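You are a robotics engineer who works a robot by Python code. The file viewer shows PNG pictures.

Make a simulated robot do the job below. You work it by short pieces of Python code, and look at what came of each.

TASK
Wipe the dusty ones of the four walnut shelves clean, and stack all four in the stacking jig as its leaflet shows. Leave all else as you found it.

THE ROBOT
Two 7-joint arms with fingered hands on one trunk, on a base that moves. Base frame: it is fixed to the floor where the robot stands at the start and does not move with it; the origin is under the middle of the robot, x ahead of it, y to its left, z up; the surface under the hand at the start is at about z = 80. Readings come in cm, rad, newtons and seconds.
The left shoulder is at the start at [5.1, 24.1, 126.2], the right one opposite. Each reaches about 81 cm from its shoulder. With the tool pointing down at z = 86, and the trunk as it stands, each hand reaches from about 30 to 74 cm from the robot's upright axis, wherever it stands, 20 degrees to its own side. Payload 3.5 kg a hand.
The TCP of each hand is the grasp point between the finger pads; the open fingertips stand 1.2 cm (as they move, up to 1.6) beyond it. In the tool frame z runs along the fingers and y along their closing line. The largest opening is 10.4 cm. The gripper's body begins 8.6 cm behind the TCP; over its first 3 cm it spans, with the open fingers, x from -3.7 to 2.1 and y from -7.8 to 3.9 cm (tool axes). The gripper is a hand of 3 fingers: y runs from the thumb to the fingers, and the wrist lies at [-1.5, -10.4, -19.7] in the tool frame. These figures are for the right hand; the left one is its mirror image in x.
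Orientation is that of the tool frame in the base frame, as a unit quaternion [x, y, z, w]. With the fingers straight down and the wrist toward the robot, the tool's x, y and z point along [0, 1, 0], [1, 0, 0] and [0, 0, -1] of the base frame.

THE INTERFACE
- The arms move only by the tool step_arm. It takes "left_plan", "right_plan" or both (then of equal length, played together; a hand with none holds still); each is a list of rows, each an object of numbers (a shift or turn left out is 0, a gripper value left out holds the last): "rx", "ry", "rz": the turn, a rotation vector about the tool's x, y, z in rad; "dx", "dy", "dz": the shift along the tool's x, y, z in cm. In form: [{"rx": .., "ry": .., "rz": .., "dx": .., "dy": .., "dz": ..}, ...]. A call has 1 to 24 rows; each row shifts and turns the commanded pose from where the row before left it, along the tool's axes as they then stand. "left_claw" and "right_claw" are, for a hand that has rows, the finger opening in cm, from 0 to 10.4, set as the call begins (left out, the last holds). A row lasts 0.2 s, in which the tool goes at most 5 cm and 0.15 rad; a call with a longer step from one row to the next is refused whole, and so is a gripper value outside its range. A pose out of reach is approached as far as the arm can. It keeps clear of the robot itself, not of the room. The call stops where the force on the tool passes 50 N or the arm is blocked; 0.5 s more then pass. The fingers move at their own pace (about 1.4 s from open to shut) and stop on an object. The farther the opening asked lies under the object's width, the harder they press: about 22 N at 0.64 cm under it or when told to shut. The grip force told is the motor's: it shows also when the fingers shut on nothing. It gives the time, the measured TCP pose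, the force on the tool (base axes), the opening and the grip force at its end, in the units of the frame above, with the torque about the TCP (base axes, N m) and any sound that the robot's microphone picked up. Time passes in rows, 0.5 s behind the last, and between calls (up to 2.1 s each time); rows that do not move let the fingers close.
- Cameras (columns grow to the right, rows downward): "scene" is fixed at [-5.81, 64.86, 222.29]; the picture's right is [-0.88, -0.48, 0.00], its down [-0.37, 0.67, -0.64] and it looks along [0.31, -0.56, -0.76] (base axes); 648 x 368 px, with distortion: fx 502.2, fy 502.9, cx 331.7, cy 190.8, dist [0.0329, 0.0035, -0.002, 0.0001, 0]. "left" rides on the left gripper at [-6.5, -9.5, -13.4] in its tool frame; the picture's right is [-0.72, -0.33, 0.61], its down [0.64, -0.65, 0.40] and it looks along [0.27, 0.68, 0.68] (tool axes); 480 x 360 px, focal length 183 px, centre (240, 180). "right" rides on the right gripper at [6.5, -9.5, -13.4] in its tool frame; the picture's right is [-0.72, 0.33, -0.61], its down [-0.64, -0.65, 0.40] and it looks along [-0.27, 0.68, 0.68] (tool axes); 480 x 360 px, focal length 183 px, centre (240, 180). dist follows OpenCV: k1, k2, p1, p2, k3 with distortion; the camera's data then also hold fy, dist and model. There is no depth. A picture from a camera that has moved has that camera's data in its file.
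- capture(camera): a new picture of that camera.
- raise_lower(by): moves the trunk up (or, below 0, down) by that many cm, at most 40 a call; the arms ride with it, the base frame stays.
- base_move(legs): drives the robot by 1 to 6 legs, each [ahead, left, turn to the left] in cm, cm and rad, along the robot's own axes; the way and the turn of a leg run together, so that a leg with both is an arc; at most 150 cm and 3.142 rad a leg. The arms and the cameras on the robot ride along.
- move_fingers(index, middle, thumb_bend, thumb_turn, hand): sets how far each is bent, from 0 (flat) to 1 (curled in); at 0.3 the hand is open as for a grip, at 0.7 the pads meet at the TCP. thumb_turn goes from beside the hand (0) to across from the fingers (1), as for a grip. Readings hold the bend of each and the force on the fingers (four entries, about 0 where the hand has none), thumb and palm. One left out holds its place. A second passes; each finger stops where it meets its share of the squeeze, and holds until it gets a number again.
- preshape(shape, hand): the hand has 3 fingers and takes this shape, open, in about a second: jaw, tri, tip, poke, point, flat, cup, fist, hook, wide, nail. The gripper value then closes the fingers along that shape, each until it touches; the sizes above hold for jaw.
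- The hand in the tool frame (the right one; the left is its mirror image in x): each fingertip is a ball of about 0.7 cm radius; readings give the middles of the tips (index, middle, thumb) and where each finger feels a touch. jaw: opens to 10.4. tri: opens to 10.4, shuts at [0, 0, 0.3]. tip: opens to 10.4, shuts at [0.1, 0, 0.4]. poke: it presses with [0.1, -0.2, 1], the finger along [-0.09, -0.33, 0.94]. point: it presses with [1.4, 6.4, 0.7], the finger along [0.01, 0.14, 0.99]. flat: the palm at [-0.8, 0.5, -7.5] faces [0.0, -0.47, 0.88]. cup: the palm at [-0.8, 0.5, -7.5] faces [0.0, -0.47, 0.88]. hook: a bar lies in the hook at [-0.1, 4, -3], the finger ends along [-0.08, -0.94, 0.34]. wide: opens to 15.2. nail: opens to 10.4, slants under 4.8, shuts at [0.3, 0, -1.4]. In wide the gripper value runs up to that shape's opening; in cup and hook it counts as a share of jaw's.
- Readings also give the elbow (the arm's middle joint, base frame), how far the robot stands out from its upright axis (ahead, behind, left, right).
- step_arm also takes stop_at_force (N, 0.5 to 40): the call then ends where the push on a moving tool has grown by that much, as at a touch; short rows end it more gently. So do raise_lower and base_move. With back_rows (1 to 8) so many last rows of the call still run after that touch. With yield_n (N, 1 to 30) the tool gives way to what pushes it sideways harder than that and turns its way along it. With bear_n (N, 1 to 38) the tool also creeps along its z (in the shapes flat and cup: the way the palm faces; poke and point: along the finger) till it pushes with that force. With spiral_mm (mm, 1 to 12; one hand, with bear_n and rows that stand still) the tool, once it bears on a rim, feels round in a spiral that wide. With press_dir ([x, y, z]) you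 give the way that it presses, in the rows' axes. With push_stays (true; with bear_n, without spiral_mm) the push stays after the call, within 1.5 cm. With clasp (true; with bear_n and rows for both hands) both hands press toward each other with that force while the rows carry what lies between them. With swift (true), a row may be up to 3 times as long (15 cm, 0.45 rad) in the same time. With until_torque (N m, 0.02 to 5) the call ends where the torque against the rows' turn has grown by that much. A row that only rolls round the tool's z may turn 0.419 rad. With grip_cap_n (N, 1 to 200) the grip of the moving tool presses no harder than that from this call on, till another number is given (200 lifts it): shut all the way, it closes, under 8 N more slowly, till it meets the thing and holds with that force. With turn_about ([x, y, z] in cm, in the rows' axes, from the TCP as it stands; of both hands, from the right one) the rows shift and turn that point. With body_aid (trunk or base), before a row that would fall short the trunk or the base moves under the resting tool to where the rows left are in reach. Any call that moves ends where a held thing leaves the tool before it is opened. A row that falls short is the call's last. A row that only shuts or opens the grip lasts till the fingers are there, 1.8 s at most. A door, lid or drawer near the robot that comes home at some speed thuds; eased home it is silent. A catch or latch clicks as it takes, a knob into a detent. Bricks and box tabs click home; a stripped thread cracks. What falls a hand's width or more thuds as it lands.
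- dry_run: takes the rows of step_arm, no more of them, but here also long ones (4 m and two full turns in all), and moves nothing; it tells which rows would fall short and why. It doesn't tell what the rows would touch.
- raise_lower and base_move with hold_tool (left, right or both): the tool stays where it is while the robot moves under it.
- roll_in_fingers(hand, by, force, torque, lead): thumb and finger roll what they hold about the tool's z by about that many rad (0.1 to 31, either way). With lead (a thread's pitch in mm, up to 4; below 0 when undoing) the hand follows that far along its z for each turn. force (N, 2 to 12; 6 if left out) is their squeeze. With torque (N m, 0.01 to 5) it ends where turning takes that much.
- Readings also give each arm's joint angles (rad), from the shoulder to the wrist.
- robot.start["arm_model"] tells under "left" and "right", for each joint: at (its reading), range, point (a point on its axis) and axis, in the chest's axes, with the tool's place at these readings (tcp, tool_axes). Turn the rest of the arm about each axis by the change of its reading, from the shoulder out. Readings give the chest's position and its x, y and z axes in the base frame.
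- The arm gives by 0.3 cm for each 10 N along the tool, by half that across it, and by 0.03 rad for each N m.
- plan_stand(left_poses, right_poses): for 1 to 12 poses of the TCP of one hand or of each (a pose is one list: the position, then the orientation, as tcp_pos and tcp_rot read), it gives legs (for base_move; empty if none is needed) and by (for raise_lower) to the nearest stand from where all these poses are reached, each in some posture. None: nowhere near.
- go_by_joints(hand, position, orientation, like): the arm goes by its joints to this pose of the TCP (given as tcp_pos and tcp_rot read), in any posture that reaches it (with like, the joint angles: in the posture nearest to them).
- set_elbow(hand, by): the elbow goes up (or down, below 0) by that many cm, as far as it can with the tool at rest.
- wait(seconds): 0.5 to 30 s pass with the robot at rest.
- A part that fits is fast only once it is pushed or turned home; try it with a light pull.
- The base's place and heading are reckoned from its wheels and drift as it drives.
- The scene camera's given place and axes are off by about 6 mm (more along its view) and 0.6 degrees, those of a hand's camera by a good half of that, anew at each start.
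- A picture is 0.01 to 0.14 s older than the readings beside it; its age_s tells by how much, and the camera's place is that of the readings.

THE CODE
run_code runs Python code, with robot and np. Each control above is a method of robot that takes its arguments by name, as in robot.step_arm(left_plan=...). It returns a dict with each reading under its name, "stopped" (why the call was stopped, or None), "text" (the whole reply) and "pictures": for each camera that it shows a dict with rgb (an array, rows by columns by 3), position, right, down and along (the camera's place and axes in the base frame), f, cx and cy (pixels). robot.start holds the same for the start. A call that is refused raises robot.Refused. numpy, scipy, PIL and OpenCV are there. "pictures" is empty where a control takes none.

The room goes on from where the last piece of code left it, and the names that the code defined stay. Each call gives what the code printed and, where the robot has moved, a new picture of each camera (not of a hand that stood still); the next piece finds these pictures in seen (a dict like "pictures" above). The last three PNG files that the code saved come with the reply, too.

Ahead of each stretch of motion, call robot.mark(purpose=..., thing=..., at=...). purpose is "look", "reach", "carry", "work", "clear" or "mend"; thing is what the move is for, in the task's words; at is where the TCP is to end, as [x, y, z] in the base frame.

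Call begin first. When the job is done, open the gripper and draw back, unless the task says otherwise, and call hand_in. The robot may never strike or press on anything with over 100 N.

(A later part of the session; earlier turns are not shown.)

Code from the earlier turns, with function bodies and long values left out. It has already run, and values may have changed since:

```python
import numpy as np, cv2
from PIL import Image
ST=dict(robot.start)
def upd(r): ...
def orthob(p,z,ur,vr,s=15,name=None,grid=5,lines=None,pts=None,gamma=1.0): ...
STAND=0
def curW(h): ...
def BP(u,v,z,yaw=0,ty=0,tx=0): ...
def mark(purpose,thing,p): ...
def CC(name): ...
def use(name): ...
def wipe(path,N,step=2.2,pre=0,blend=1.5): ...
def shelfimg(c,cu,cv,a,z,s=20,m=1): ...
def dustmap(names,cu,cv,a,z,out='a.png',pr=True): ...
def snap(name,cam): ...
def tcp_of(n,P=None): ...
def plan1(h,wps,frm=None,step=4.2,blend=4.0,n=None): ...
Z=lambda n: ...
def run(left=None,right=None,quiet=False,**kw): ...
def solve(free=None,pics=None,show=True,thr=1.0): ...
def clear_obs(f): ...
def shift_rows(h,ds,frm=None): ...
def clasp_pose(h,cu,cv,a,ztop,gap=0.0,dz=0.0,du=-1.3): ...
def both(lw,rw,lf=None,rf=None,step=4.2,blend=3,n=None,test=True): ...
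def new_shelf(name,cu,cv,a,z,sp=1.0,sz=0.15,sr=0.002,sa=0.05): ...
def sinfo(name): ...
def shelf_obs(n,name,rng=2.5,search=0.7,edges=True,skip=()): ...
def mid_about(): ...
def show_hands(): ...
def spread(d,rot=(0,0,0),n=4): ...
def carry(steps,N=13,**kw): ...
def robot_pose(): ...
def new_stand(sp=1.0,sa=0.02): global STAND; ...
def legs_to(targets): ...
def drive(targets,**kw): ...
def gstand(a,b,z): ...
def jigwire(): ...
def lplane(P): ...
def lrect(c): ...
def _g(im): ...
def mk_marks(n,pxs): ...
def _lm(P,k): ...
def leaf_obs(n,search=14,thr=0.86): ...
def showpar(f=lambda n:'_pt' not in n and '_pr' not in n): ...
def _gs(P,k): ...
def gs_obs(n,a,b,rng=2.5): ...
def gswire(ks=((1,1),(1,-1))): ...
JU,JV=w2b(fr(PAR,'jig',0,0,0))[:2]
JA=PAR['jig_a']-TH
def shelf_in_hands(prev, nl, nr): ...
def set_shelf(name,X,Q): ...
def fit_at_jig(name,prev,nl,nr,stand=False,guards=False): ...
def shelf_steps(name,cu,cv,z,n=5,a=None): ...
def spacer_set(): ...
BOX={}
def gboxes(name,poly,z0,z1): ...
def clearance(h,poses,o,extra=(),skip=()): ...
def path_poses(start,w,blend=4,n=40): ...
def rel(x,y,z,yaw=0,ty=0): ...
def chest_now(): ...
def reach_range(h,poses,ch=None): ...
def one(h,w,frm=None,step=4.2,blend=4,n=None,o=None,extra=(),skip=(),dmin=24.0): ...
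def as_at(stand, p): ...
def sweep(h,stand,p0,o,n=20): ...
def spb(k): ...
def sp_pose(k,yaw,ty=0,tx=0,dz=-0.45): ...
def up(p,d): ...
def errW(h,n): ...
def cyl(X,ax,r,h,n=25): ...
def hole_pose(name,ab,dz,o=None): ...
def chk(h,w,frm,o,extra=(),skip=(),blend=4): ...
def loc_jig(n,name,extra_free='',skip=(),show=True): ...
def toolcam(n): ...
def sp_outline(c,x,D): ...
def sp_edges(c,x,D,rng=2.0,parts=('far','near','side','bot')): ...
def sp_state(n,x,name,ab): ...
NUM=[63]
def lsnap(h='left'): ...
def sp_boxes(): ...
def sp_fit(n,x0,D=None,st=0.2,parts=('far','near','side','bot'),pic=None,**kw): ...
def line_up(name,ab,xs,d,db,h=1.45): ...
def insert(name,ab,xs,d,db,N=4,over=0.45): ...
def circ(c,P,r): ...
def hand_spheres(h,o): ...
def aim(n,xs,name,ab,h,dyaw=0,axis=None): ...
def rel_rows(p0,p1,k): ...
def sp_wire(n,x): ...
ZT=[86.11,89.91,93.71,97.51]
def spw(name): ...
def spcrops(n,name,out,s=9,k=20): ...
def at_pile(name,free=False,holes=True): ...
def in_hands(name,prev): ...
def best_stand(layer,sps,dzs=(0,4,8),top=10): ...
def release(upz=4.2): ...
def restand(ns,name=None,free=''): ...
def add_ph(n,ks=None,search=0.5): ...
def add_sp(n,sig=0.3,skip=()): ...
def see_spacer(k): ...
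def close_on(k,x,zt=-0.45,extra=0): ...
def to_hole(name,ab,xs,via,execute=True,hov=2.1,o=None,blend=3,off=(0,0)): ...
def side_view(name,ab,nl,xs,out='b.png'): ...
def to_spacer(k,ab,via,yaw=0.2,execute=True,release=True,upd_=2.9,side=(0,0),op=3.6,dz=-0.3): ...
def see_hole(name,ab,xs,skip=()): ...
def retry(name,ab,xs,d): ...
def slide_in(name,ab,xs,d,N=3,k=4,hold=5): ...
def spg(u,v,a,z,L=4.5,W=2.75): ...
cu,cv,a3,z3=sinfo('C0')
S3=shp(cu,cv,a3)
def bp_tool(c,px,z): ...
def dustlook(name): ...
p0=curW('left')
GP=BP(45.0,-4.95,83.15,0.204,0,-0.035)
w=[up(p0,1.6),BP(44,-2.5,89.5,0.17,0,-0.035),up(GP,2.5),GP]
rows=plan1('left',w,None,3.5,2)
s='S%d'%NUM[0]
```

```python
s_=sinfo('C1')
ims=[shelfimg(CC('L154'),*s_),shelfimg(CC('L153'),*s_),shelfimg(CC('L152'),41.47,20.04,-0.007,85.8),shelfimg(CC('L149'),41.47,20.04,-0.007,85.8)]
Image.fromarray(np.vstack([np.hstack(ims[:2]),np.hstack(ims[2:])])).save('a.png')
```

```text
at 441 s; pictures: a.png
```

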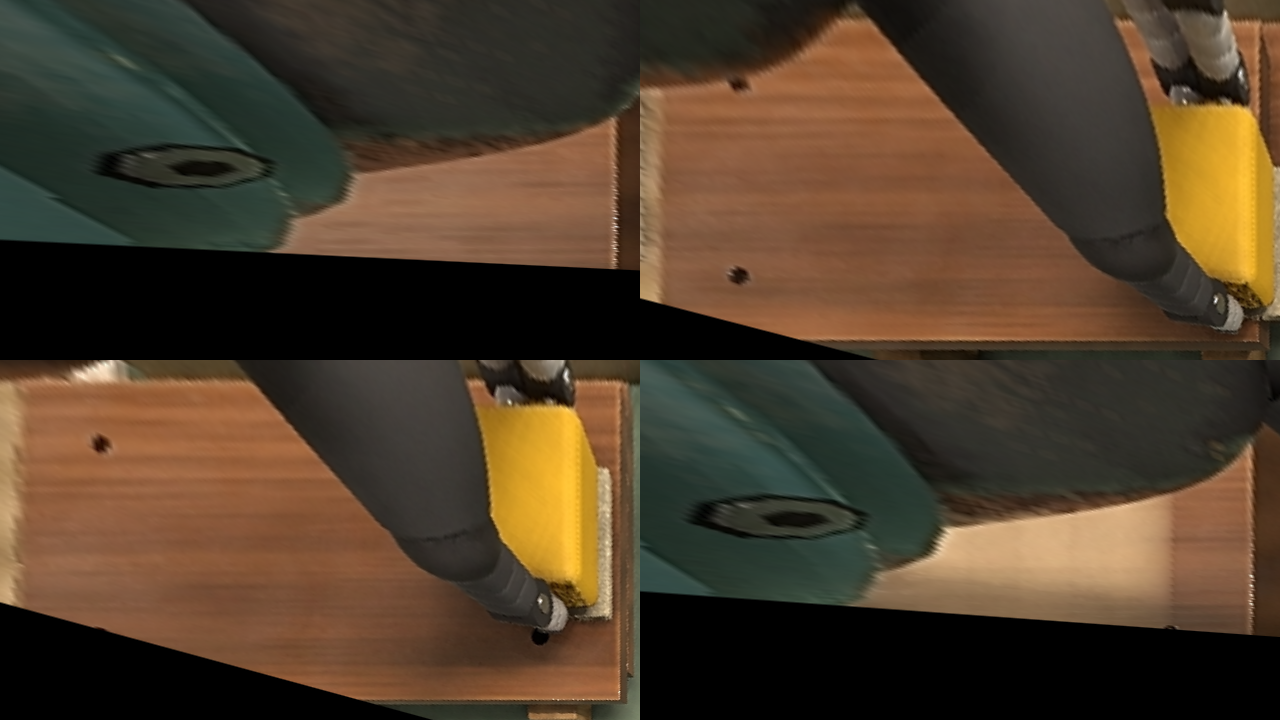

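```python
p0=curW('left');cu,cv,a3,z3=sinfo('C1');P3=(-6,cv,0.0)
BOX['pile']=(np.array([33.2,4.8,80.]),np.array([51.4,36.8,85.85]))
TU=BP(45.5,-5.5,95,-0.1,-0.15);w=[up(p0,4),TU]
ps=path_poses(p0,w,2);print(reach_range('left',ps),clearance('left',ps[1:],10.4,skip=('sponge',)),sweep('left',P3,TU,10.4),sweep('right',P3,curW('right'),7))
rows=Z(3)+plan1('left',w,None,3.5,2);t=robot.dry_run(left_plan=rows)['text'].split('\n')[0];print(len(rows),t)
```

```text
(np.float64(31.1), np.float64(41.8)) (np.float64(4.17), 'board', 0, 1) ((np.float64(7.86), 'pile', 13, 6), np.float64(-1.7)) ((np.float64(5.77), 'guard110', 12, 6), np.float64(-1.7))
9 every row is in reach
at 441 s; pictures: scene
```

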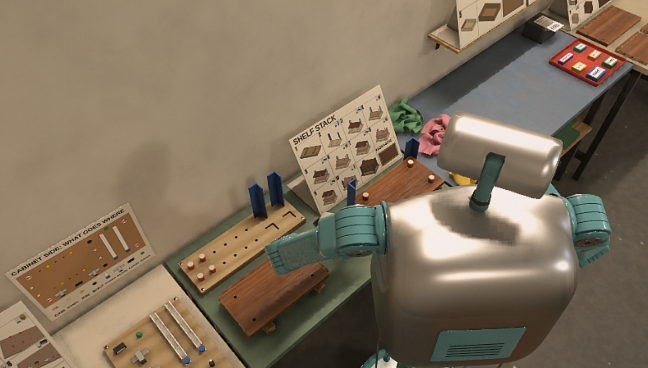

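```python
mark('clear','sponge',TU);run(left=rows,left_claw=10.4)
n=lsnap();im0=orthob(CC(n),83.2,(38,52),(-12,2),s=32,grid=2,lines=spg(44.9,-5.0,0.204,83.2,4.3,2.3))
mark('reach','shelf',clasp_pose('left',cu,cv,a3,z3))
upd(robot.preshape(shape='tip',hand='left'))
drive([P3])
nl=lsnap();nr=lsnap('right');s='S%d'%NUM[0];snap(s,'scene');use(s)
for i in range(2):
    for n_ in(nl,nr): add_sp(n_);print(shelf_obs(n_,'C1',2.5,1.0 if i==0 else 0.3,edges=False))
    shelf_obs(s,'C1',2.5,0.5,edges=False)
    solve(f'{nl}_|{nr}_|st{STAND}_[xya]$'+('|C1_' if i else ''),[nl,nr,s],show=i==1)
print(robot_pose(),sinfo('C1'));dustmap([s,nr],*sinfo('C1'))
Image.fromarray(np.hstack([im0,orthob(CC(s),83.2,(38,52),(-12,2),s=32,grid=2,lines=spg(44.9,-5.0,0.204,83.2,4.3,2.3))])).save('b.png')
```

```text
left uvz [45.76 -5.63 95.04] yaw -0.103 F [ 0.3 -0.4  0.4] T [0.02, 0.03, -0.03] open 9.55 gf 0.1 elbow [ 38.  28. 119.] q [ 0.43  1.03 -0.98  2.21  0.2  -1.42  1.74]
  > left joints allow a turn about the tool's z of: [1.047, -1.396]
[[-11.78, 22.07, 0.69]] -> (array([-5.74890832, 22.09987815]), np.float64(-0.010372834002058018))
left uvz [33.47 49.37 95.03] yaw 0.572 F [0.1 0.4 0. ] T [-0.02, 0.0, 0.01] open 9.82 gf 0.1 elbow [  6.  70. 118.] q [ 0.43  1.03 -0.98  2.21  0.2  -1.42  1.74]
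right uvz [ 37.29   4.84 101.87] yaw -0.026 F [ 0.1 -0.9 -1.4] T [0.01, -0.01, 0.03] open 6.97 gf 0.1 elbow [  7. -16. 109.] q [ 0.3   0.52 -0.43  2.16  0.42 -1.46  0.77]
L156 [(0, 0), (0, 1), (1, 0), (1, 1)] [(1, 2), (0, 2), (1, 3)]
[(-1, 1, np.float64(0.43), np.float64(0.01)), (1, 1, np.float64(0.41), np.float64(0.02))]
R157 [(0, 0), (0, 1), (1, 0), (1, 1)] [(1, 2), (0, 4), (1, 5), (0, 3), (0, 2), (0, 5), (1, 3)]
[(-1, -1, np.float64(0.41), np.float64(0.02)), (-1, 1, np.float64(0.42), np.float64(0.02)), (1, -1, np.float64(0.4), np.float64(0.02)), (1, 1, np.float64(0.4), np.float64(0.04))]
L156 [(0, 0), (0, 1), (1, 0), (1, 1)] [(1, 2), (0, 3), (0, 2), (1, 3)]
[(-1, 1, np.float64(0.43), np.float64(0.01)), (1, 1, np.float64(0.41), np.float64(0.02))]
R157 [(0, 0), (0, 1), (1, 0), (1, 1)] [(1, 2), (0, 4), (1, 5), (0, 3), (0, 2), (0, 5), (1, 3)]
[(-1, -1, np.float64(0.41), np.float64(0.02)), (-1, 1, np.float64(0.42), np.float64(0.02)), (1, -1, np.float64(0.4), np.float64(0.02)), (1, 1, np.float64(0.4), np.float64(0.04))]
rms 0.093 29
(array([-5.58481936, 21.77618934]), np.float64(-0.013267460351623628)) [np.float64(41.38), np.float64(21.59), np.float64(-0.0219), np.float64(85.8)]
S157
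[[40 37 34 34 35 34 35 36 36 35 36 37 37 36 38]
 [38 34 34 34 35 36 35 36 37 35 34 36 37 35 38]
 [37 34 37 38 38 36 37 37 37 36 36 37 38 39 41]
 [38 39 39 39 39 39 37 37 36 40 42 44 45 43 44]
 [51 48 41 39 38 38 38 39 40 44 45 43 42 44 46]
 [72 56 42 43 43 44 44 43 46 47 47 47 48 48 48]
 [42 40 40 41 40 41 42 43 44 44 44 45 46 44 44]
 [38 38 38 38 39 40 38 41 41 40 42 42 44 46 45]]
R157
[[ 43  41  37  36  37  37  38  39  38  37  37  39  39  38  40]
 [ 42  38  36  36  37  37  37  38  39  37  35  38  40  37  39]
 [ 39  36  39  41  40  38  38  39  39  38  38  38  38  39  42]
 [ 41  42  42  42  41  40  38  39  39  39  42  44  43  43  44]
 [ 44  45  43  42  40  40  40  41  41  44  45  44  44  45  47]
 [ 45  44  45  44  42  43  44  43  45  46  47  47  47  47  47]
 [ 42  41  41  42  41  42  41  42  43  44  46  45  46  47  46]
 [100  37  38  39  39  37  36  40  39  39  41  41  42  45  46]]
at 451 s; pictures: scene, right, left, a.png, b.png
```

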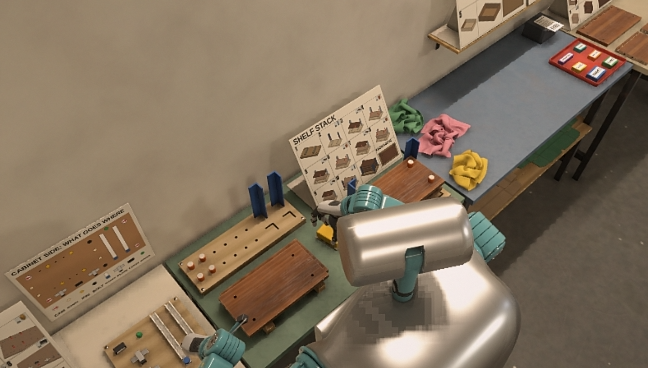

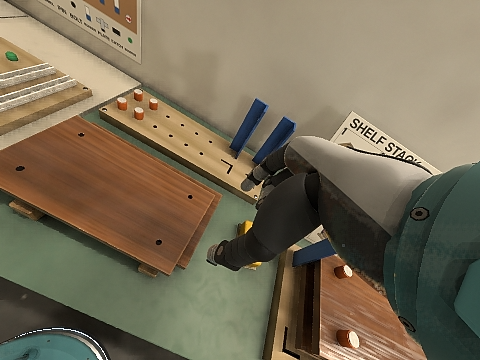

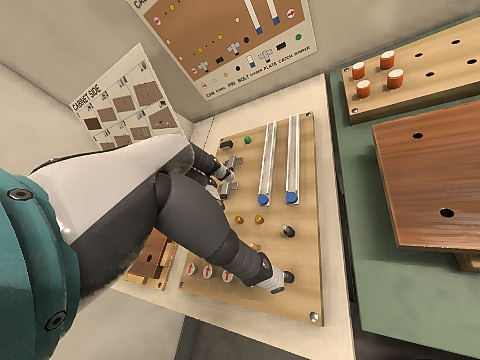

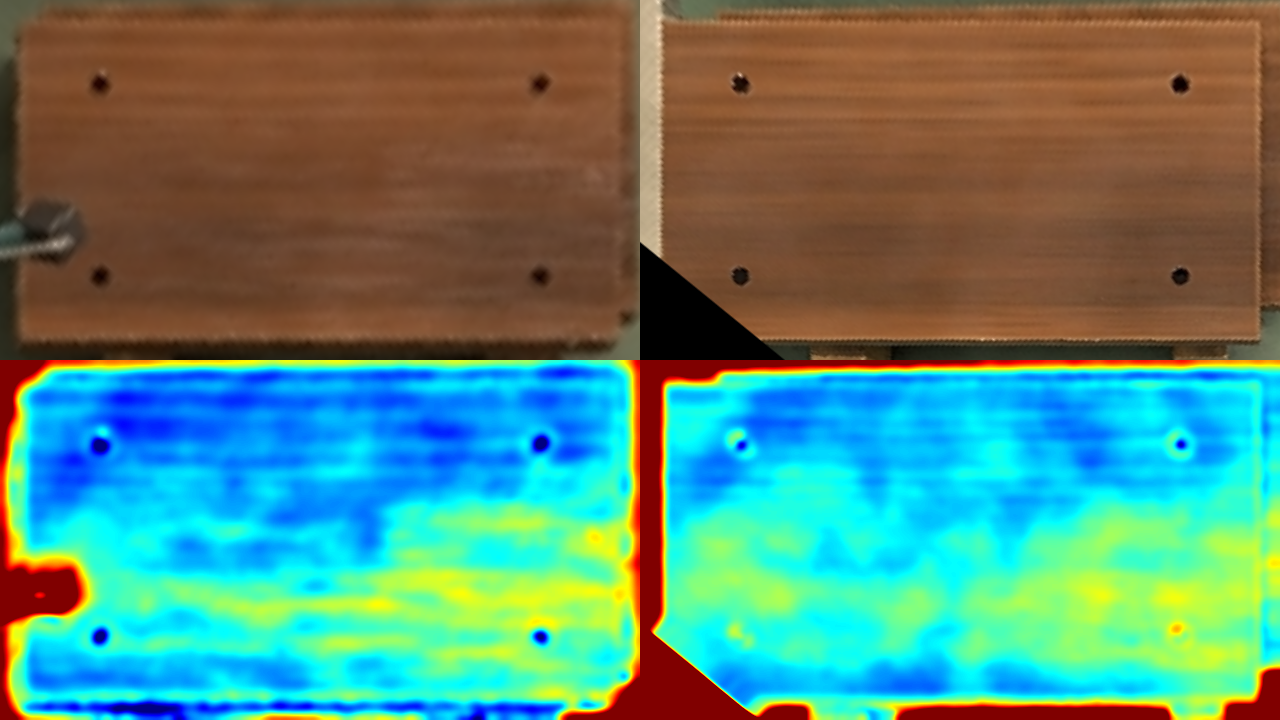

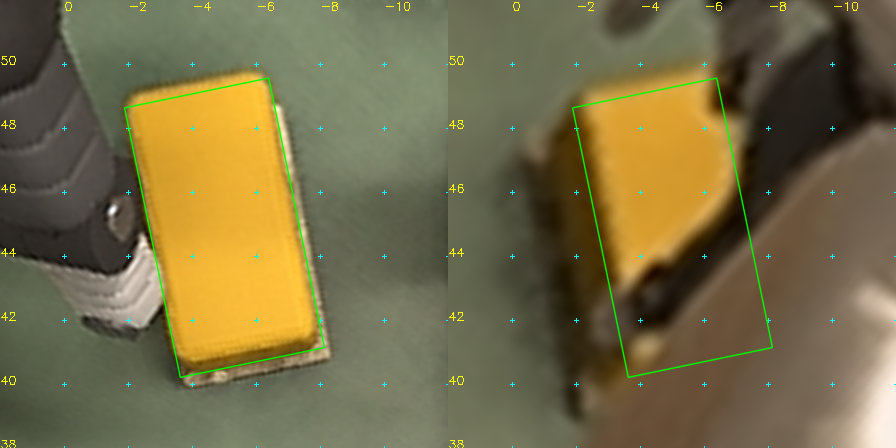

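```python
cu,cv,a_,zt=sinfo('C1')
GL=clasp_pose('left',cu,cv,a_,zt,gap=0.45,dz=0.2);GR=clasp_pose('right',cu,cv,a_,zt,gap=0.45,dz=0.2)
lw=[up(GL,4),GL];rw=[up(GR,4),GR]
print(reach_range('left',path_poses(curW('left'),lw,3)),reach_range('right',path_poses(curW('right'),rw,3)))
a,b=both(lw,rw,lf=tcp_of(nl),rf=tcp_of(nr),n=9)
mark('reach','shelf',GL)
run(a,b,left_claw=7,grip_cap_n=2)
ns=at_pile('C1',free=True)
```

```text
(np.float64(31.3), np.float64(43.5)) (np.float64(32.4), np.float64(43.4))
left uvz [40.51 37.91 85.45] yaw -0.022 F [0.6 0.8 0.2] T [0.0, -0.01, -0.02] open 7.19 gf 0.1 elbow [ 12.  63. 114.] q [ 0.58  0.73 -1.16  1.65  0.3  -0.76  1.22]
right uvz [39.72  5.36 85.75] yaw -0.025 F [-0.2 -0.4  0.5] T [0.03, -0.01, -0.01] open 6.97 gf 0.0 elbow [  4. -13. 106.] q [ 0.2   0.4  -0.53  1.66  0.26 -0.93  0.67]
  > left joints allow a turn about the tool's z of: [0.524, -2.618]
  > right joints allow a turn about the tool's z of: [1.222, -2.094]
L158 [(0, 0), (0, 1), (1, 0), (1, 1)] [(1, 2), (0, 4), (1, 5), (0, 3), (1, 4), (0, 2), (0, 5), (1, 3)]
R159 [(0, 1), (1, 0), (1, 1)] [(1, 2), (0, 4), (1, 5), (0, 3), (1, 4), (0, 2), (0, 5), (1, 3)]
rms 0.073 29
[3, 3] [np.float64(41.35), np.float64(21.58), np.float64(-0.0221), np.float64(85.8)] tilt 0.0 0.0
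left tcp in shelf [-1.34 16.29 -0.22] tips [[2.9, 16.13, -0.57], [-1.76, 18.29, 4.11], [-5.61, 16.24, -0.64]]
right tcp in shelf [ -1.28 -16.23  -0.02] tips [[2.88, -16.12, -0.39], [-1.65, -18.27, 4.3], [-5.59, -16.08, -0.28]]
at 454 s; pictures: scene, right, left
```

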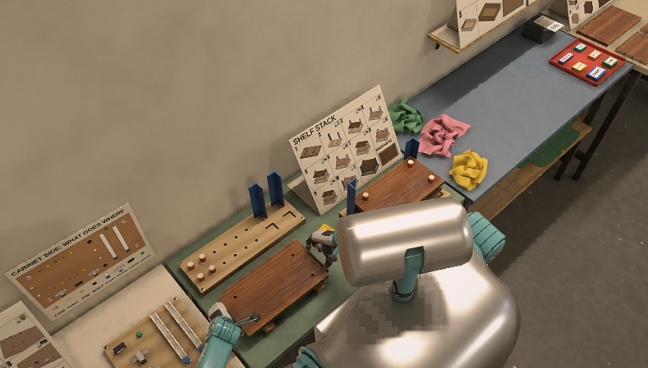

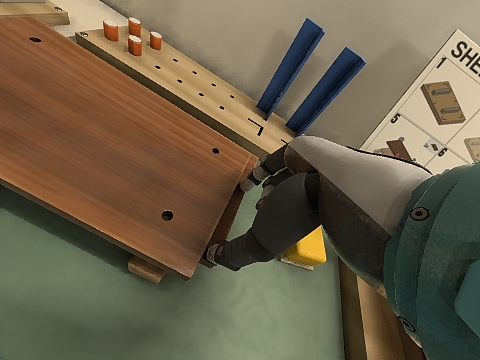

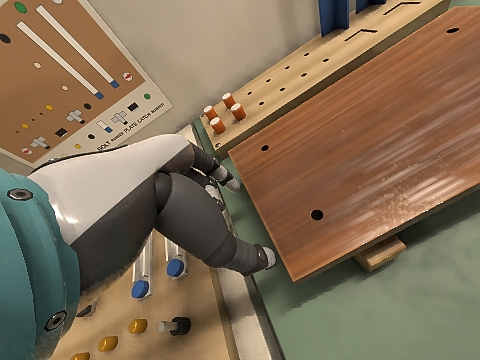

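```python
run(shift_rows('left',[(0,-0.25,-0.05)]),shift_rows('right',[(0,0.22,-0.28)]),quiet=True)
ns=at_pile('C1',free=True);print(ST['right_ft_force'],ST['right_finger forces'])
mark('carry','shelf',clasp_pose('right',JU,JV,JA,ZT[2]))
r=run(Z(5),Z(5),clasp=True,bear_n=14,turn_about=mid_about(),grip_cap_n=2);show_hands()
ns=at_pile('C1',free=True);prev=('C1',*ns)
```

```text
L160 [(0, 0), (0, 1), (1, 0), (1, 1)] [(1, 2), (0, 4), (1, 5), (0, 3), (1, 4), (0, 2), (0, 5), (1, 3)]
R161 [(0, 1), (1, 0), (1, 1)] [(1, 2), (0, 4), (0, 3), (1, 4), (0, 2), (0, 5), (1, 3)]
rms 0.075 28
[3, 3] [np.float64(41.35), np.float64(21.59), np.float64(-0.0225), np.float64(85.8)] tilt -0.0 0.0
left tcp in shelf [-1.32 16.14 -0.29] tips [[2.92, 15.98, -0.64], [-1.75, 18.14, 4.04], [-5.59, 16.08, -0.71]]
right tcp in shelf [ -1.33 -16.22  -0.17] tips [[2.82, -16.12, -0.53], [-1.71, -18.26, 4.15], [-5.64, -16.07, -0.43]]
[-1.3, -0.2, 0.2] [0.1, 0.0, 0.1, 0.0, 0.0, 0.1]
left uvz [40.51 36.95 85.66] yaw -0.013 F [-0.2 13.   2.1] T [0.06, 0.04, 0.12] open 7.11 gf 0.1 elbow [ 12.  63. 113.] q [ 0.58  0.7  -1.16  1.65  0.28 -0.8   1.23]
right uvz [39.71  6.37 85.65] yaw -0.028 F [ -1.  -12.1   2.9] T [-0.03, 0.02, -0.15] open 6.76 gf 1.6 elbow [  4. -12. 106.] q [ 0.2   0.37 -0.54  1.66  0.21 -0.94  0.68]
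  > left joints allow a turn about the tool's z of: [0.698, -2.443]
  > right joints allow a turn about the tool's z of: [1.047, -2.094]
   left [[0.11, 4.2, 0.37], [0.88, -0.42, -4.69], [0.3, -4.27, 0.3]] [7.9, 0.1, 0.0, 0.1, 5.1, 0.1] [[-0.26, 4.23, 0.47], None, [-0.19, -4.31, 0.35]]
   right [[-0.19, 4.09, 0.48], [-0.97, -0.34, -4.91], [-0.41, -4.22, 0.22]] [7.9, 0.0, 0.0, 0.0, 5.7, 0.0] [[0.24, 4.06, 0.5], None, [-0.03, -4.35, 0.52]]
L162 [(0, 0), (0, 1), (1, 0), (1, 1)] [(1, 2), (0, 4), (1, 5), (0, 3), (1, 4), (0, 2), (0, 5), (1, 3)]
R163 [(0, 1), (1, 0), (1, 1)] [(1, 2), (0, 4), (1, 5), (0, 3), (1, 4), (0, 2), (0, 5), (1, 3)]
rms 0.076 29
[3, 3] [np.float64(41.36), np.float64(21.58), np.float64(-0.0224), np.float64(85.8)] tilt -0.0 0.0
left tcp in shelf [-1.25 15.31 -0.2 ] tips [[2.95, 15.38, -0.59], [-1.69, 17.25, 4.15], [-5.52, 15.49, -0.57]]
right tcp in shelf [ -1.33 -15.28  -0.21] tips [[2.76, -15.38, -0.71], [-1.69, -17.37, 4.34], [-5.55, -15.6, -0.53]]
at 456 s; pictures: scene, right, left
```

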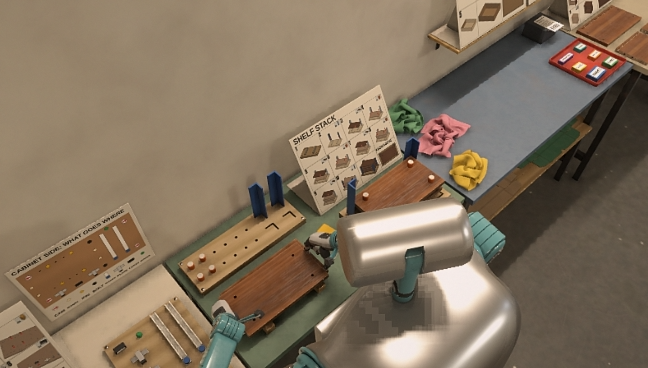

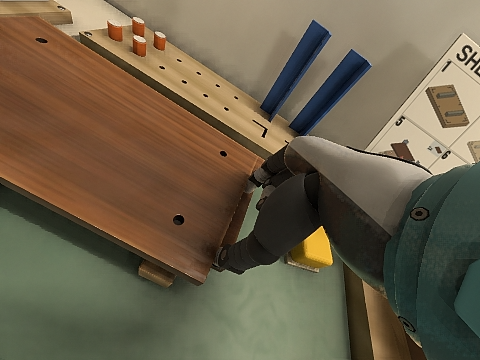

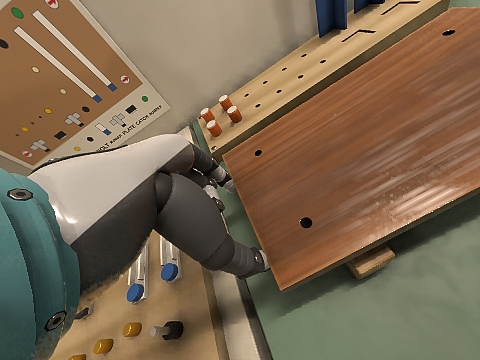

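```python
carry([(0,0,z) for z in(0.2,0.3,0.35,0.35)],N=15)
ns=in_hands('C2',prev);prev=('C2',*ns)
```

```text
left uvz [40.56 36.8  86.53] yaw -0.01 F [ 0.6 13.1 -1.9] T [0.08, 0.03, 0.2] open 6.99 gf 1.7 elbow [ 12.  63. 114.] q [ 0.59  0.7  -1.15  1.68  0.29 -0.83  1.23]
right uvz [39.8   6.37 86.53] yaw -0.033 F [ -1.  -13.1  -2.2] T [-0.04, 0.05, -0.18] open 6.95 gf 2.0 elbow [  5. -12. 107.] q [ 0.21  0.37 -0.53  1.69  0.21 -0.98  0.69]
  > left joints allow a turn about the tool's z of: [0.698, -2.618]
  > right joints allow a turn about the tool's z of: [1.047, -2.269]
   left [[0.24, 4.29, 0.39], [0.91, -0.34, -5.0], [0.5, -4.27, 0.31]] [8.9, 0.0, 0.0, 0.0, 3.9, 0.1] [[-0.22, 4.23, 0.51], None, [-0.11, -4.29, 0.47]]
   right [[-0.35, 4.24, 0.39], [-0.89, -0.33, -4.99], [-0.55, -4.19, 0.22]] [8.6, 0.0, 0.1, 0.1, 4.1, 0.0] [[0.07, 4.23, 0.47], None, [0.05, -4.19, 0.35]]
L164 [(0, 0), (0, 1), (1, 0), (1, 1)] [(1, 2), (0, 4), (1, 5), (0, 3), (1, 4), (0, 2), (0, 5), (1, 3)]
R165 [(0, 1), (1, 0), (1, 1)] [(1, 2), (0, 4), (0, 3), (1, 4), (0, 2), (0, 5), (1, 3)]
rms 0.078 28
[3, 3] [np.float64(41.39), np.float64(21.53), np.float64(-0.0184), np.float64(86.59)] tilt 0.002 0.006
left tcp in shelf [-1.22 15.25 -0.1 ] tips [[3.07, 15.42, -0.53], [-5.49, 15.63, -0.53]]
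right tcp in shelf [ -1.42 -15.15  -0.09] tips [[2.82, -15.45, -0.54], [-5.61, -15.57, -0.44]]
at 457 s; pictures: scene, right, left
```

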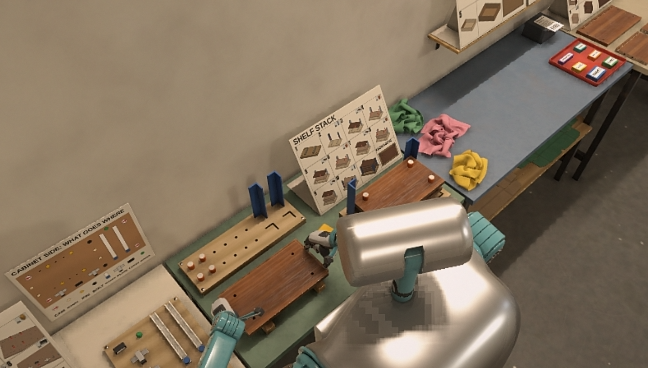

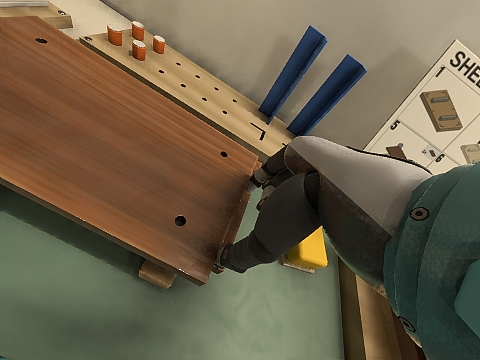

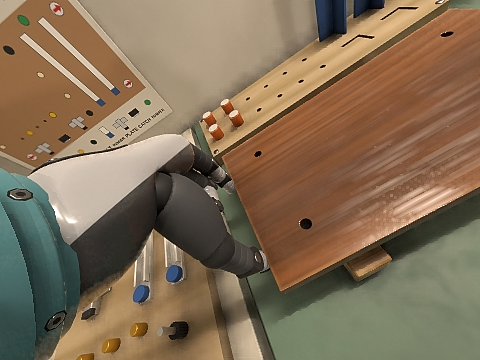

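```python
carry([(0,0,0.05),(0,0,0.1),(0,0,0.15),(0,0,0.2)],N=16,left_claw=7.35,right_claw=7.35,grip_cap_n=1)
ns=in_hands('C3',prev);prev=('C3',*ns)
```

```text
left uvz [40.49 36.88 86.99] yaw -0.01 F [ 1.3 13.2 -2.4] T [0.08, 0.02, 0.18] open 7.1 gf 0.6 elbow [ 12.  63. 114.] q [ 0.59  0.71 -1.15  1.7   0.3  -0.84  1.23]
right uvz [39.7   6.25 87.03] yaw -0.027 F [ -0.6 -13.    0.1] T [-0.03, 0.01, -0.09] open 7.71 gf 0.8 elbow [  5. -12. 106.] q [ 0.21  0.38 -0.53  1.7   0.22 -1.    0.68]
  > left joints allow a turn about the tool's z of: [0.698, -2.618]
  > right joints allow a turn about the tool's z of: [1.047, -2.269]
   left [[0.31, 4.29, 0.25], [0.86, -0.42, -4.8], [0.5, -4.27, 0.31]] [8.4, 0.1, 0.0, 0.0, 4.3, 0.1] [[-0.06, 4.37, 0.41], None, [-0.03, -4.31, 0.36]]
   right [[-0.17, 4.47, 0.44], [-0.91, -0.45, -4.75], [-0.28, -4.49, 0.32]] [7.9, 0.1, 0.0, 0.1, 4.9, 0.0] [[0.28, 4.39, 0.49], None, [0.14, -4.41, 0.42]]
L166 [(0, 0), (0, 1), (1, 0), (1, 1)] [(1, 2), (0, 4), (1, 5), (0, 3), (1, 4), (0, 2), (0, 5), (1, 3)]
R167 [(0, 1), (1, 1)] [(1, 2), (0, 4), (1, 5), (0, 3), (1, 4), (0, 2), (0, 5), (1, 3)]
rms 0.074 28
[3, 3] [np.float64(41.44), np.float64(21.77), np.float64(-0.0228), np.float64(87.02)] tilt 0.0 -0.007
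left tcp in shelf [-1.35 15.13 -0.05] tips [[2.93, 15.44, -0.42], [-5.63, 15.49, -0.42]]
right tcp in shelf [ -1.38 -15.51  -0.07] tips [[3.08, -15.6, -0.58], [-5.88, -15.68, -0.41]]
at 459 s; pictures: scene, right, left
```

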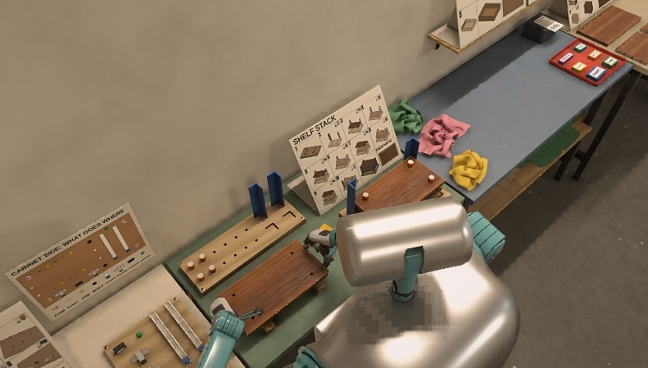

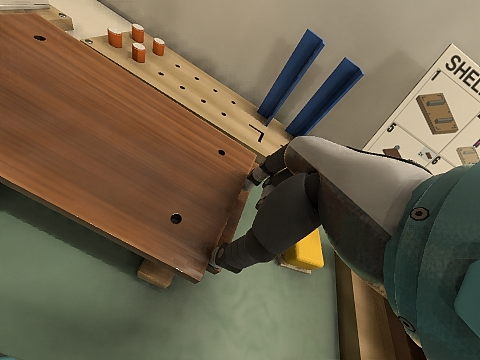

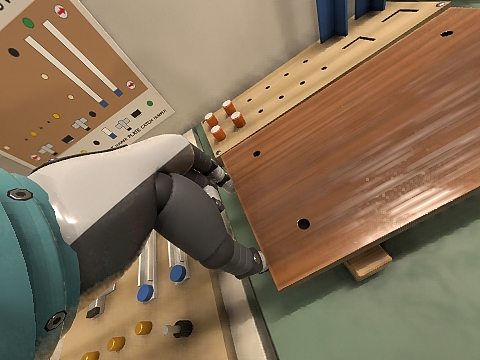

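```python
mark('mend','shelf',clasp_pose('right',41.4,20.0,-0.008,85.8))
st_=shelf_steps('C3',41.4,19.98,86.6,n=3,a=-0.008)
carry(st_+[(0,0,-0.45),(0,0,-0.3),(0,0,-0.15)],N=15)
ns=in_hands('C4',prev);prev=('C4',*ns)
```

```text
left uvz [40.35 35.   85.84] yaw 0.003 F [ 0.6 15.1 -2.5] T [0.11, 0.01, 0.22] open 7.37 gf 0.1 elbow [ 12.  62. 113.] q [ 0.57  0.64 -1.15  1.66  0.25 -0.86  1.25]
right uvz [39.89  4.59 85.82] yaw -0.016 F [ -0.4 -16.9   2.2] T [-0.04, 0.09, -0.23] open 7.51 gf 1.2 elbow [  4. -13. 107.] q [ 0.21  0.41 -0.52  1.65  0.27 -0.94  0.64]
  > left joints allow a turn about the tool's z of: [0.698, -2.443]
  > right joints allow a turn about the tool's z of: [1.222, -2.094]
   left [[0.26, 4.47, 0.39], [0.86, -0.42, -4.8], [0.5, -4.27, 0.31]] [10.0, 0.1, 0.0, 0.0, 4.9, 0.0] [[-0.14, 4.38, 0.49], None, [-0.06, -4.37, 0.42]]
   right [[-0.27, 4.42, 0.38], [-0.91, -0.45, -4.75], [-0.62, -4.33, 0.26]] [10.4, 0.0, 0.1, 0.1, 5.3, 0.0] [[0.12, 4.4, 0.45], None, [-0.03, -4.29, 0.37]]
L168 [(0, 0), (0, 1), (1, 0), (1, 1)] [(1, 2), (0, 4), (1, 5), (0, 3), (1, 4), (0, 2), (0, 5), (1, 3)]
R169 [(0, 1), (1, 0), (1, 1)] [(1, 2), (0, 4), (1, 5), (0, 3), (1, 4), (0, 2), (0, 5), (1, 3)]
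rms 0.077 29
[3, 3] [np.float64(41.59), np.float64(19.77), np.float64(-0.005), np.float64(85.82)] tilt -0.0 0.003
left tcp in shelf [-1.39 15.13 -0.02] tips [[3.07, 15.34, -0.5], [-5.67, 15.51, -0.41]]
right tcp in shelf [ -1.56 -15.12  -0.04] tips [[2.86, -15.35, -0.49], [-5.89, -15.61, -0.41]]
at 461 s; pictures: scene, right, left
```

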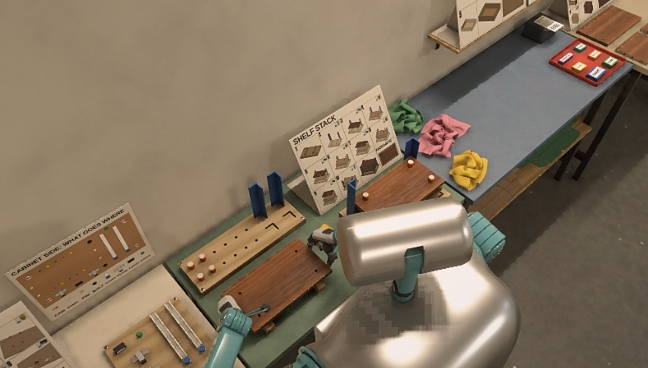

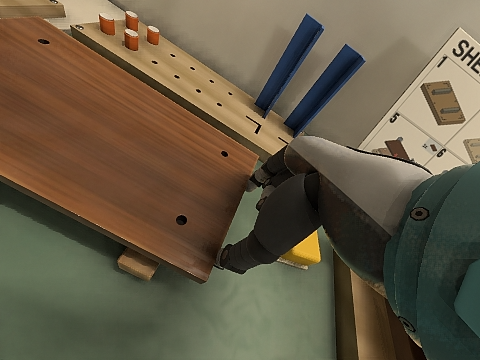

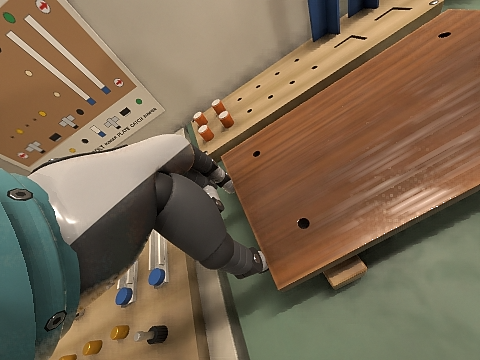

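```python
run(shift_rows('left',[(0,0.8,0),(0,0.25,-0.1),(0,0,-0.35)]),shift_rows('right',[(0.15,-0.8,0),(0,-0.25,-0.1),(0,0,-0.33)]));show_hands()
ns=at_pile('C4',free=True)
```

```text
left uvz [40.18 35.17 85.59] yaw -0.008 F [0.3 5.  0.7] T [0.02, -0.05, 0.08] open 7.14 gf 0.9 elbow [ 12.  62. 113.] q [ 0.56  0.66 -1.14  1.65  0.26 -0.83  1.24]
right uvz [40.07  4.26 85.43] yaw -0.01 F [ 0.1 -4.3  1.6] T [-0.01, 0.02, 0.0] open 7.5 gf 1.0 elbow [  4. -14. 107.] q [ 0.21  0.42 -0.52  1.64  0.31 -0.91  0.62]
  > left joints allow a turn about the tool's z of: [0.698, -2.443]
  > right joints allow a turn about the tool's z of: [1.396, -1.92]
   left [[0.13, 4.28, 0.41], [0.86, -0.42, -4.8], [0.27, -4.4, 0.24]] [3.2, 0.0, 0.1, 0.0, 1.9, 0.0] [[-0.25, 4.29, 0.41], None, [-0.36, -4.31, 0.46]]
   right [[-0.17, 4.37, 0.42], [-0.92, -0.38, -4.91], [-0.35, -4.44, 0.34]] [2.3, 0.0, 0.0, 0.0, 1.8, 0.0] [[0.43, 4.4, 0.61], None, [0.39, -4.4, 0.34]]
L170 [(0, 0), (0, 1), (1, 0), (1, 1)] [(1, 2), (0, 4), (1, 5), (0, 3), (1, 4), (0, 2), (0, 5), (1, 3)]
R171 [(0, 1), (1, 0), (1, 1)] [(0, 4), (1, 5), (0, 3), (1, 4), (0, 2), (0, 5), (1, 3)]
rms 0.068 28
[3, 3] [np.float64(41.52), np.float64(19.79), np.float64(-0.0008), np.float64(85.77)] tilt -0.001 0.002
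left tcp in shelf [-1.36 15.46 -0.14] tips [[2.92, 15.46, -0.59], [-1.76, 17.46, 4.31], [-5.76, 15.69, -0.42]]
right tcp in shelf [ -1.49 -15.49  -0.32] tips [[2.88, -15.59, -0.77], [-1.88, -17.58, 4.22], [-5.93, -15.71, -0.73]]
at 462 s; pictures: scene, right, left
```

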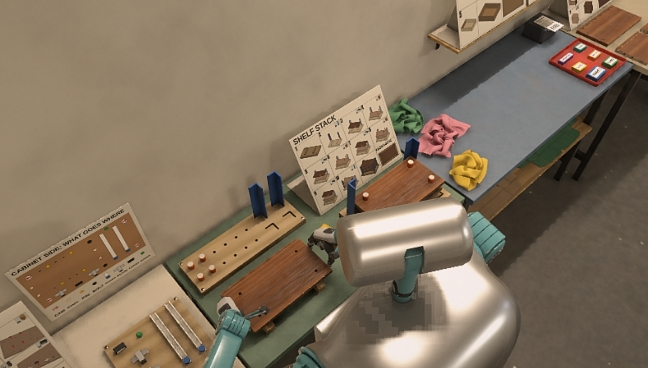

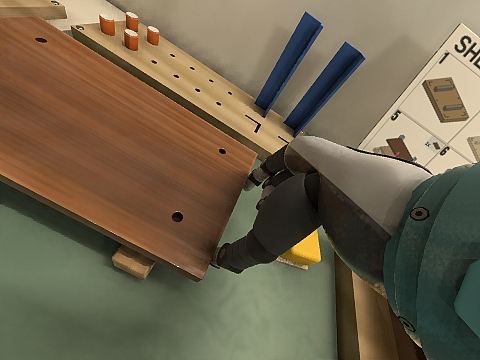

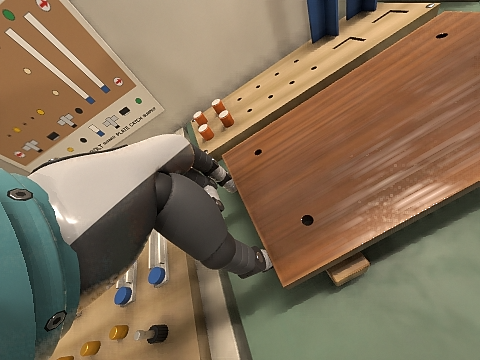

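```python
run(shift_rows('left',[(0,0.6,0),(0,0,-0.2)]),shift_rows('right',[(0.1,-0.55,0),(0,0,-0.03)]));show_hands()
ns=at_pile('C4',free=True)
```

```text
STOPPED: stopped in row 2 (right hand): the held thing left the tool; the commanded pose is now the measured one
left uvz [40.23 35.58 85.43] yaw -0.01 F [0.7 0.5 0.8] T [-0.01, 0.0, 0.0] open 7.11 gf 0.6 elbow [ 12.  62. 113.] q [ 0.56  0.67 -1.14  1.65  0.27 -0.81  1.24]
right uvz [39.97  3.87 85.4 ] yaw -0.007 F [0.2 0.1 0.6] T [-0.03, 0.01, 0.02] open 7.57 gf 0.0 elbow [  4. -14. 107.] q [ 0.21  0.43 -0.52  1.63  0.32 -0.9   0.61]
  > left joints allow a turn about the tool's z of: [0.698, -2.443]
  > right joints allow a turn about the tool's z of: [2.443, -1.92]
  > stopped in row 2 (right hand): the held thing left the tool; the commanded pose is now the measured one
   left [[0.09, 4.32, 0.44], [0.86, -0.42, -4.8], [0.02, -4.45, 0.31]] [0.6, 0.0, 0.1, 0.0, 0.0, 0.0] [[-0.34, 4.71, 0.91], None, None]
   right [[-0.02, 4.39, 0.41], [-0.92, -0.38, -4.76], [0.03, -4.4, 0.34]] [0.0, 0.1, 0.0, 0.0, 0.4, 0.0] [None, None, [0.63, -4.41, 0.58]]
L172 [(0, 0), (0, 1), (1, 0), (1, 1)] [(1, 2), (0, 4), (1, 5), (0, 3), (1, 4), (0, 2), (0, 5), (1, 3)]
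R173 [(0, 1), (1, 0), (1, 1)] [(0, 4), (1, 5), (0, 3), (1, 4), (0, 2), (0, 5)]
rms 0.067 27
[3, 3] [np.float64(41.52), np.float64(19.77), np.float64(0.0007), np.float64(85.79)] tilt 0.001 0.002
left tcp in shelf [-1.39 15.79 -0.35] tips [[2.92, 15.73, -0.82], [-1.78, 17.82, 4.09], [-5.85, 15.78, -0.64]]
right tcp in shelf [ -1.44 -15.83  -0.46] tips [[2.95, -15.77, -0.87], [-1.82, -17.89, 3.93], [-5.84, -15.69, -0.78]]
at 463 s; pictures: scene, right, left
```

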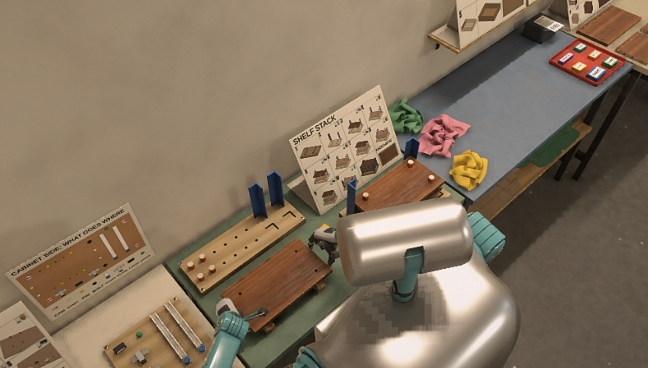

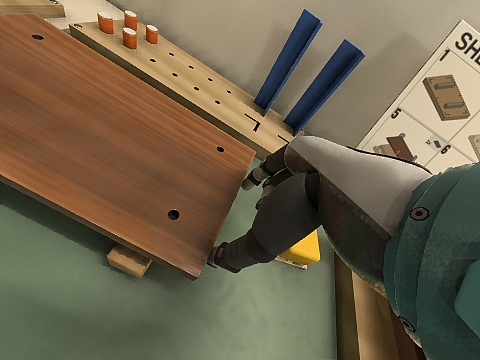

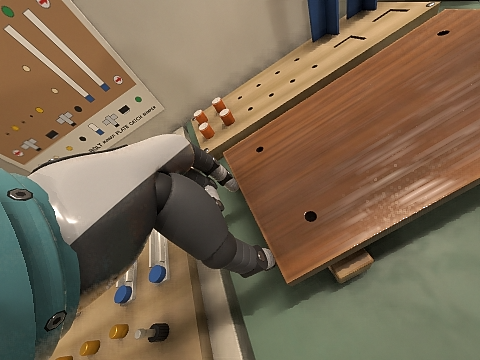

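```python
mark('carry','shelf',clasp_pose('right',JU,JV,JA,ZT[2]))
carry([(0,0,0),(0,0,0),(0,0,0),(0,0.1,0.02),(0,0.1,0.02),(0,0,0)],N=15)
ns=at_pile('C4',free=True);prev=('C4',*ns)
```

```text
left uvz [40.37 35.39 85.53] yaw 0.001 F [-1.8 16.1  1.9] T [0.06, 0.0, 0.12] open 7.18 gf 0.0 elbow [ 12.  61. 112.] q [ 0.56  0.65 -1.14  1.64  0.25 -0.84  1.24]
right uvz [40.14  4.61 85.29] yaw -0.015 F [ -1.2 -17.8   1.5] T [-0.04, 0.04, -0.05] open 7.16 gf 0.1 elbow [  5. -13. 107.] q [ 0.22  0.4  -0.52  1.63  0.28 -0.92  0.63]
  > left joints allow a turn about the tool's z of: [0.698, -2.443]
  > right joints allow a turn about the tool's z of: [1.222, -1.92]
   left [[0.09, 4.39, 0.48], [0.93, -0.34, -4.72], [0.29, -4.55, 0.28]] [10.5, 0.1, 0.1, 0.0, 6.7, 0.0] [[-0.27, 4.58, 0.65], None, [-0.35, -4.5, 0.4]]
   right [[-0.05, 4.49, 0.27], [-0.92, -0.38, -4.76], [-0.34, -4.46, 0.37]] [10.2, 0.0, 0.1, 0.0, 8.3, 0.1] [[0.28, 4.36, 0.49], None, [0.18, -4.59, 0.4]]
L174 [(0, 0), (0, 1), (1, 0), (1, 1)] [(1, 2), (0, 4), (1, 5), (0, 3), (1, 4), (0, 2), (0, 5), (1, 3)]
R175 [(0, 1), (1, 1)] [(0, 4), (1, 5), (0, 3), (1, 4), (0, 2), (0, 5), (1, 3)]
rms 0.069 27
[3, 3] [np.float64(41.59), np.float64(19.89), np.float64(-0.006), np.float64(85.82)] tilt 0.0 0.003
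left tcp in shelf [-1.39 15.37 -0.32] tips [[3.0, 15.37, -0.83], [-1.72, 17.37, 4.06], [-5.94, 15.55, -0.64]]
right tcp in shelf [ -1.37 -15.29  -0.56] tips [[3.12, -15.31, -0.86], [-1.74, -17.28, 3.86], [-5.83, -15.5, -0.97]]
at 464 s; pictures: scene, right, left
```

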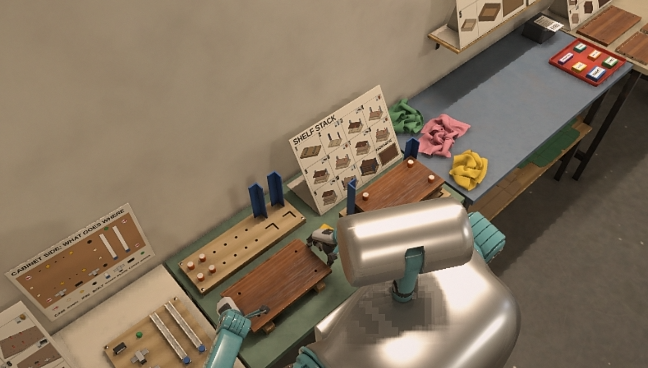

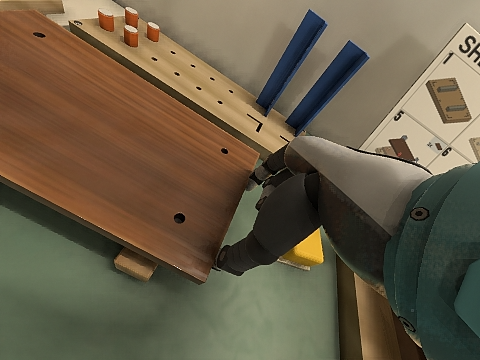

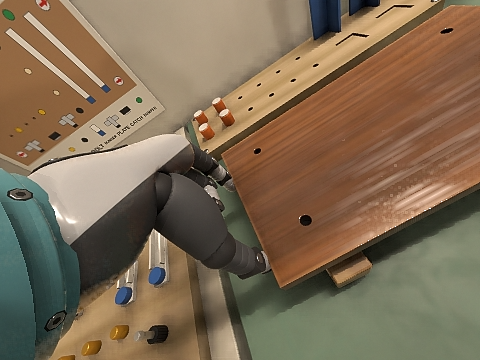

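```python
carry([(0,0,z) for z in(0.2,0.3,0.4,0.5,0.4)],N=15)
ns=in_hands('C5',prev);prev=('C5',*ns)
```

```text
left uvz [40.46 35.74 87.09] yaw -0.004 F [ 0.7 16.7 -2.4] T [0.1, 0.0, -0.03] open 7.58 gf 0.1 elbow [ 12.  62. 113.] q [ 0.58  0.68 -1.13  1.7   0.28 -0.88  1.23]
right uvz [40.09  4.44 86.98] yaw -0.007 F [ -0.5 -16.4  -2. ] T [-0.08, 0.03, 0.15] open 7.28 gf 0.0 elbow [  5. -14. 107.] q [ 0.22  0.42 -0.51  1.69  0.3  -0.97  0.63]
  > left joints allow a turn about the tool's z of: [0.698, -2.618]
  > right joints allow a turn about the tool's z of: [1.396, -2.094]
   left [[-0.11, 4.25, 0.43], [0.93, -0.34, -4.72], [-0.06, -4.5, 0.32]] [7.8, 0.0, 0.0, 0.1, 8.2, 0.0] [[-0.57, 4.43, 0.59], None, [-0.44, -4.5, 0.58]]
   right [[0.11, 4.37, 0.44], [-0.92, -0.38, -4.76], [-0.03, -4.47, 0.23]] [6.7, 0.0, 0.1, 0.0, 9.4, 0.0] [[0.53, 4.36, 0.65], None, [0.46, -4.6, 0.52]]
L176 [(0, 0), (0, 1), (1, 0), (1, 1)] [(1, 2), (0, 4), (1, 5), (0, 3), (1, 4), (0, 2), (0, 5), (1, 3)]
R177 [(0, 1), (1, 0), (1, 1)] [(1, 2), (0, 4), (1, 5), (0, 3), (1, 4), (0, 2), (0, 5), (1, 3)]
rms 0.061 29
[3, 3] [np.float64(41.57), np.float64(20.06), np.float64(-0.0038), np.float64(87.37)] tilt -0.007 0.017
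left tcp in shelf [-1.33 15.61 -0.32] tips [[2.92, 15.41, -0.69], [-5.83, 15.47, -0.64]]
right tcp in shelf [ -1.37 -15.63  -0.54] tips [[3.0, -15.44, -0.91], [-5.84, -15.58, -0.81]]
at 466 s; pictures: scene, right, left
```

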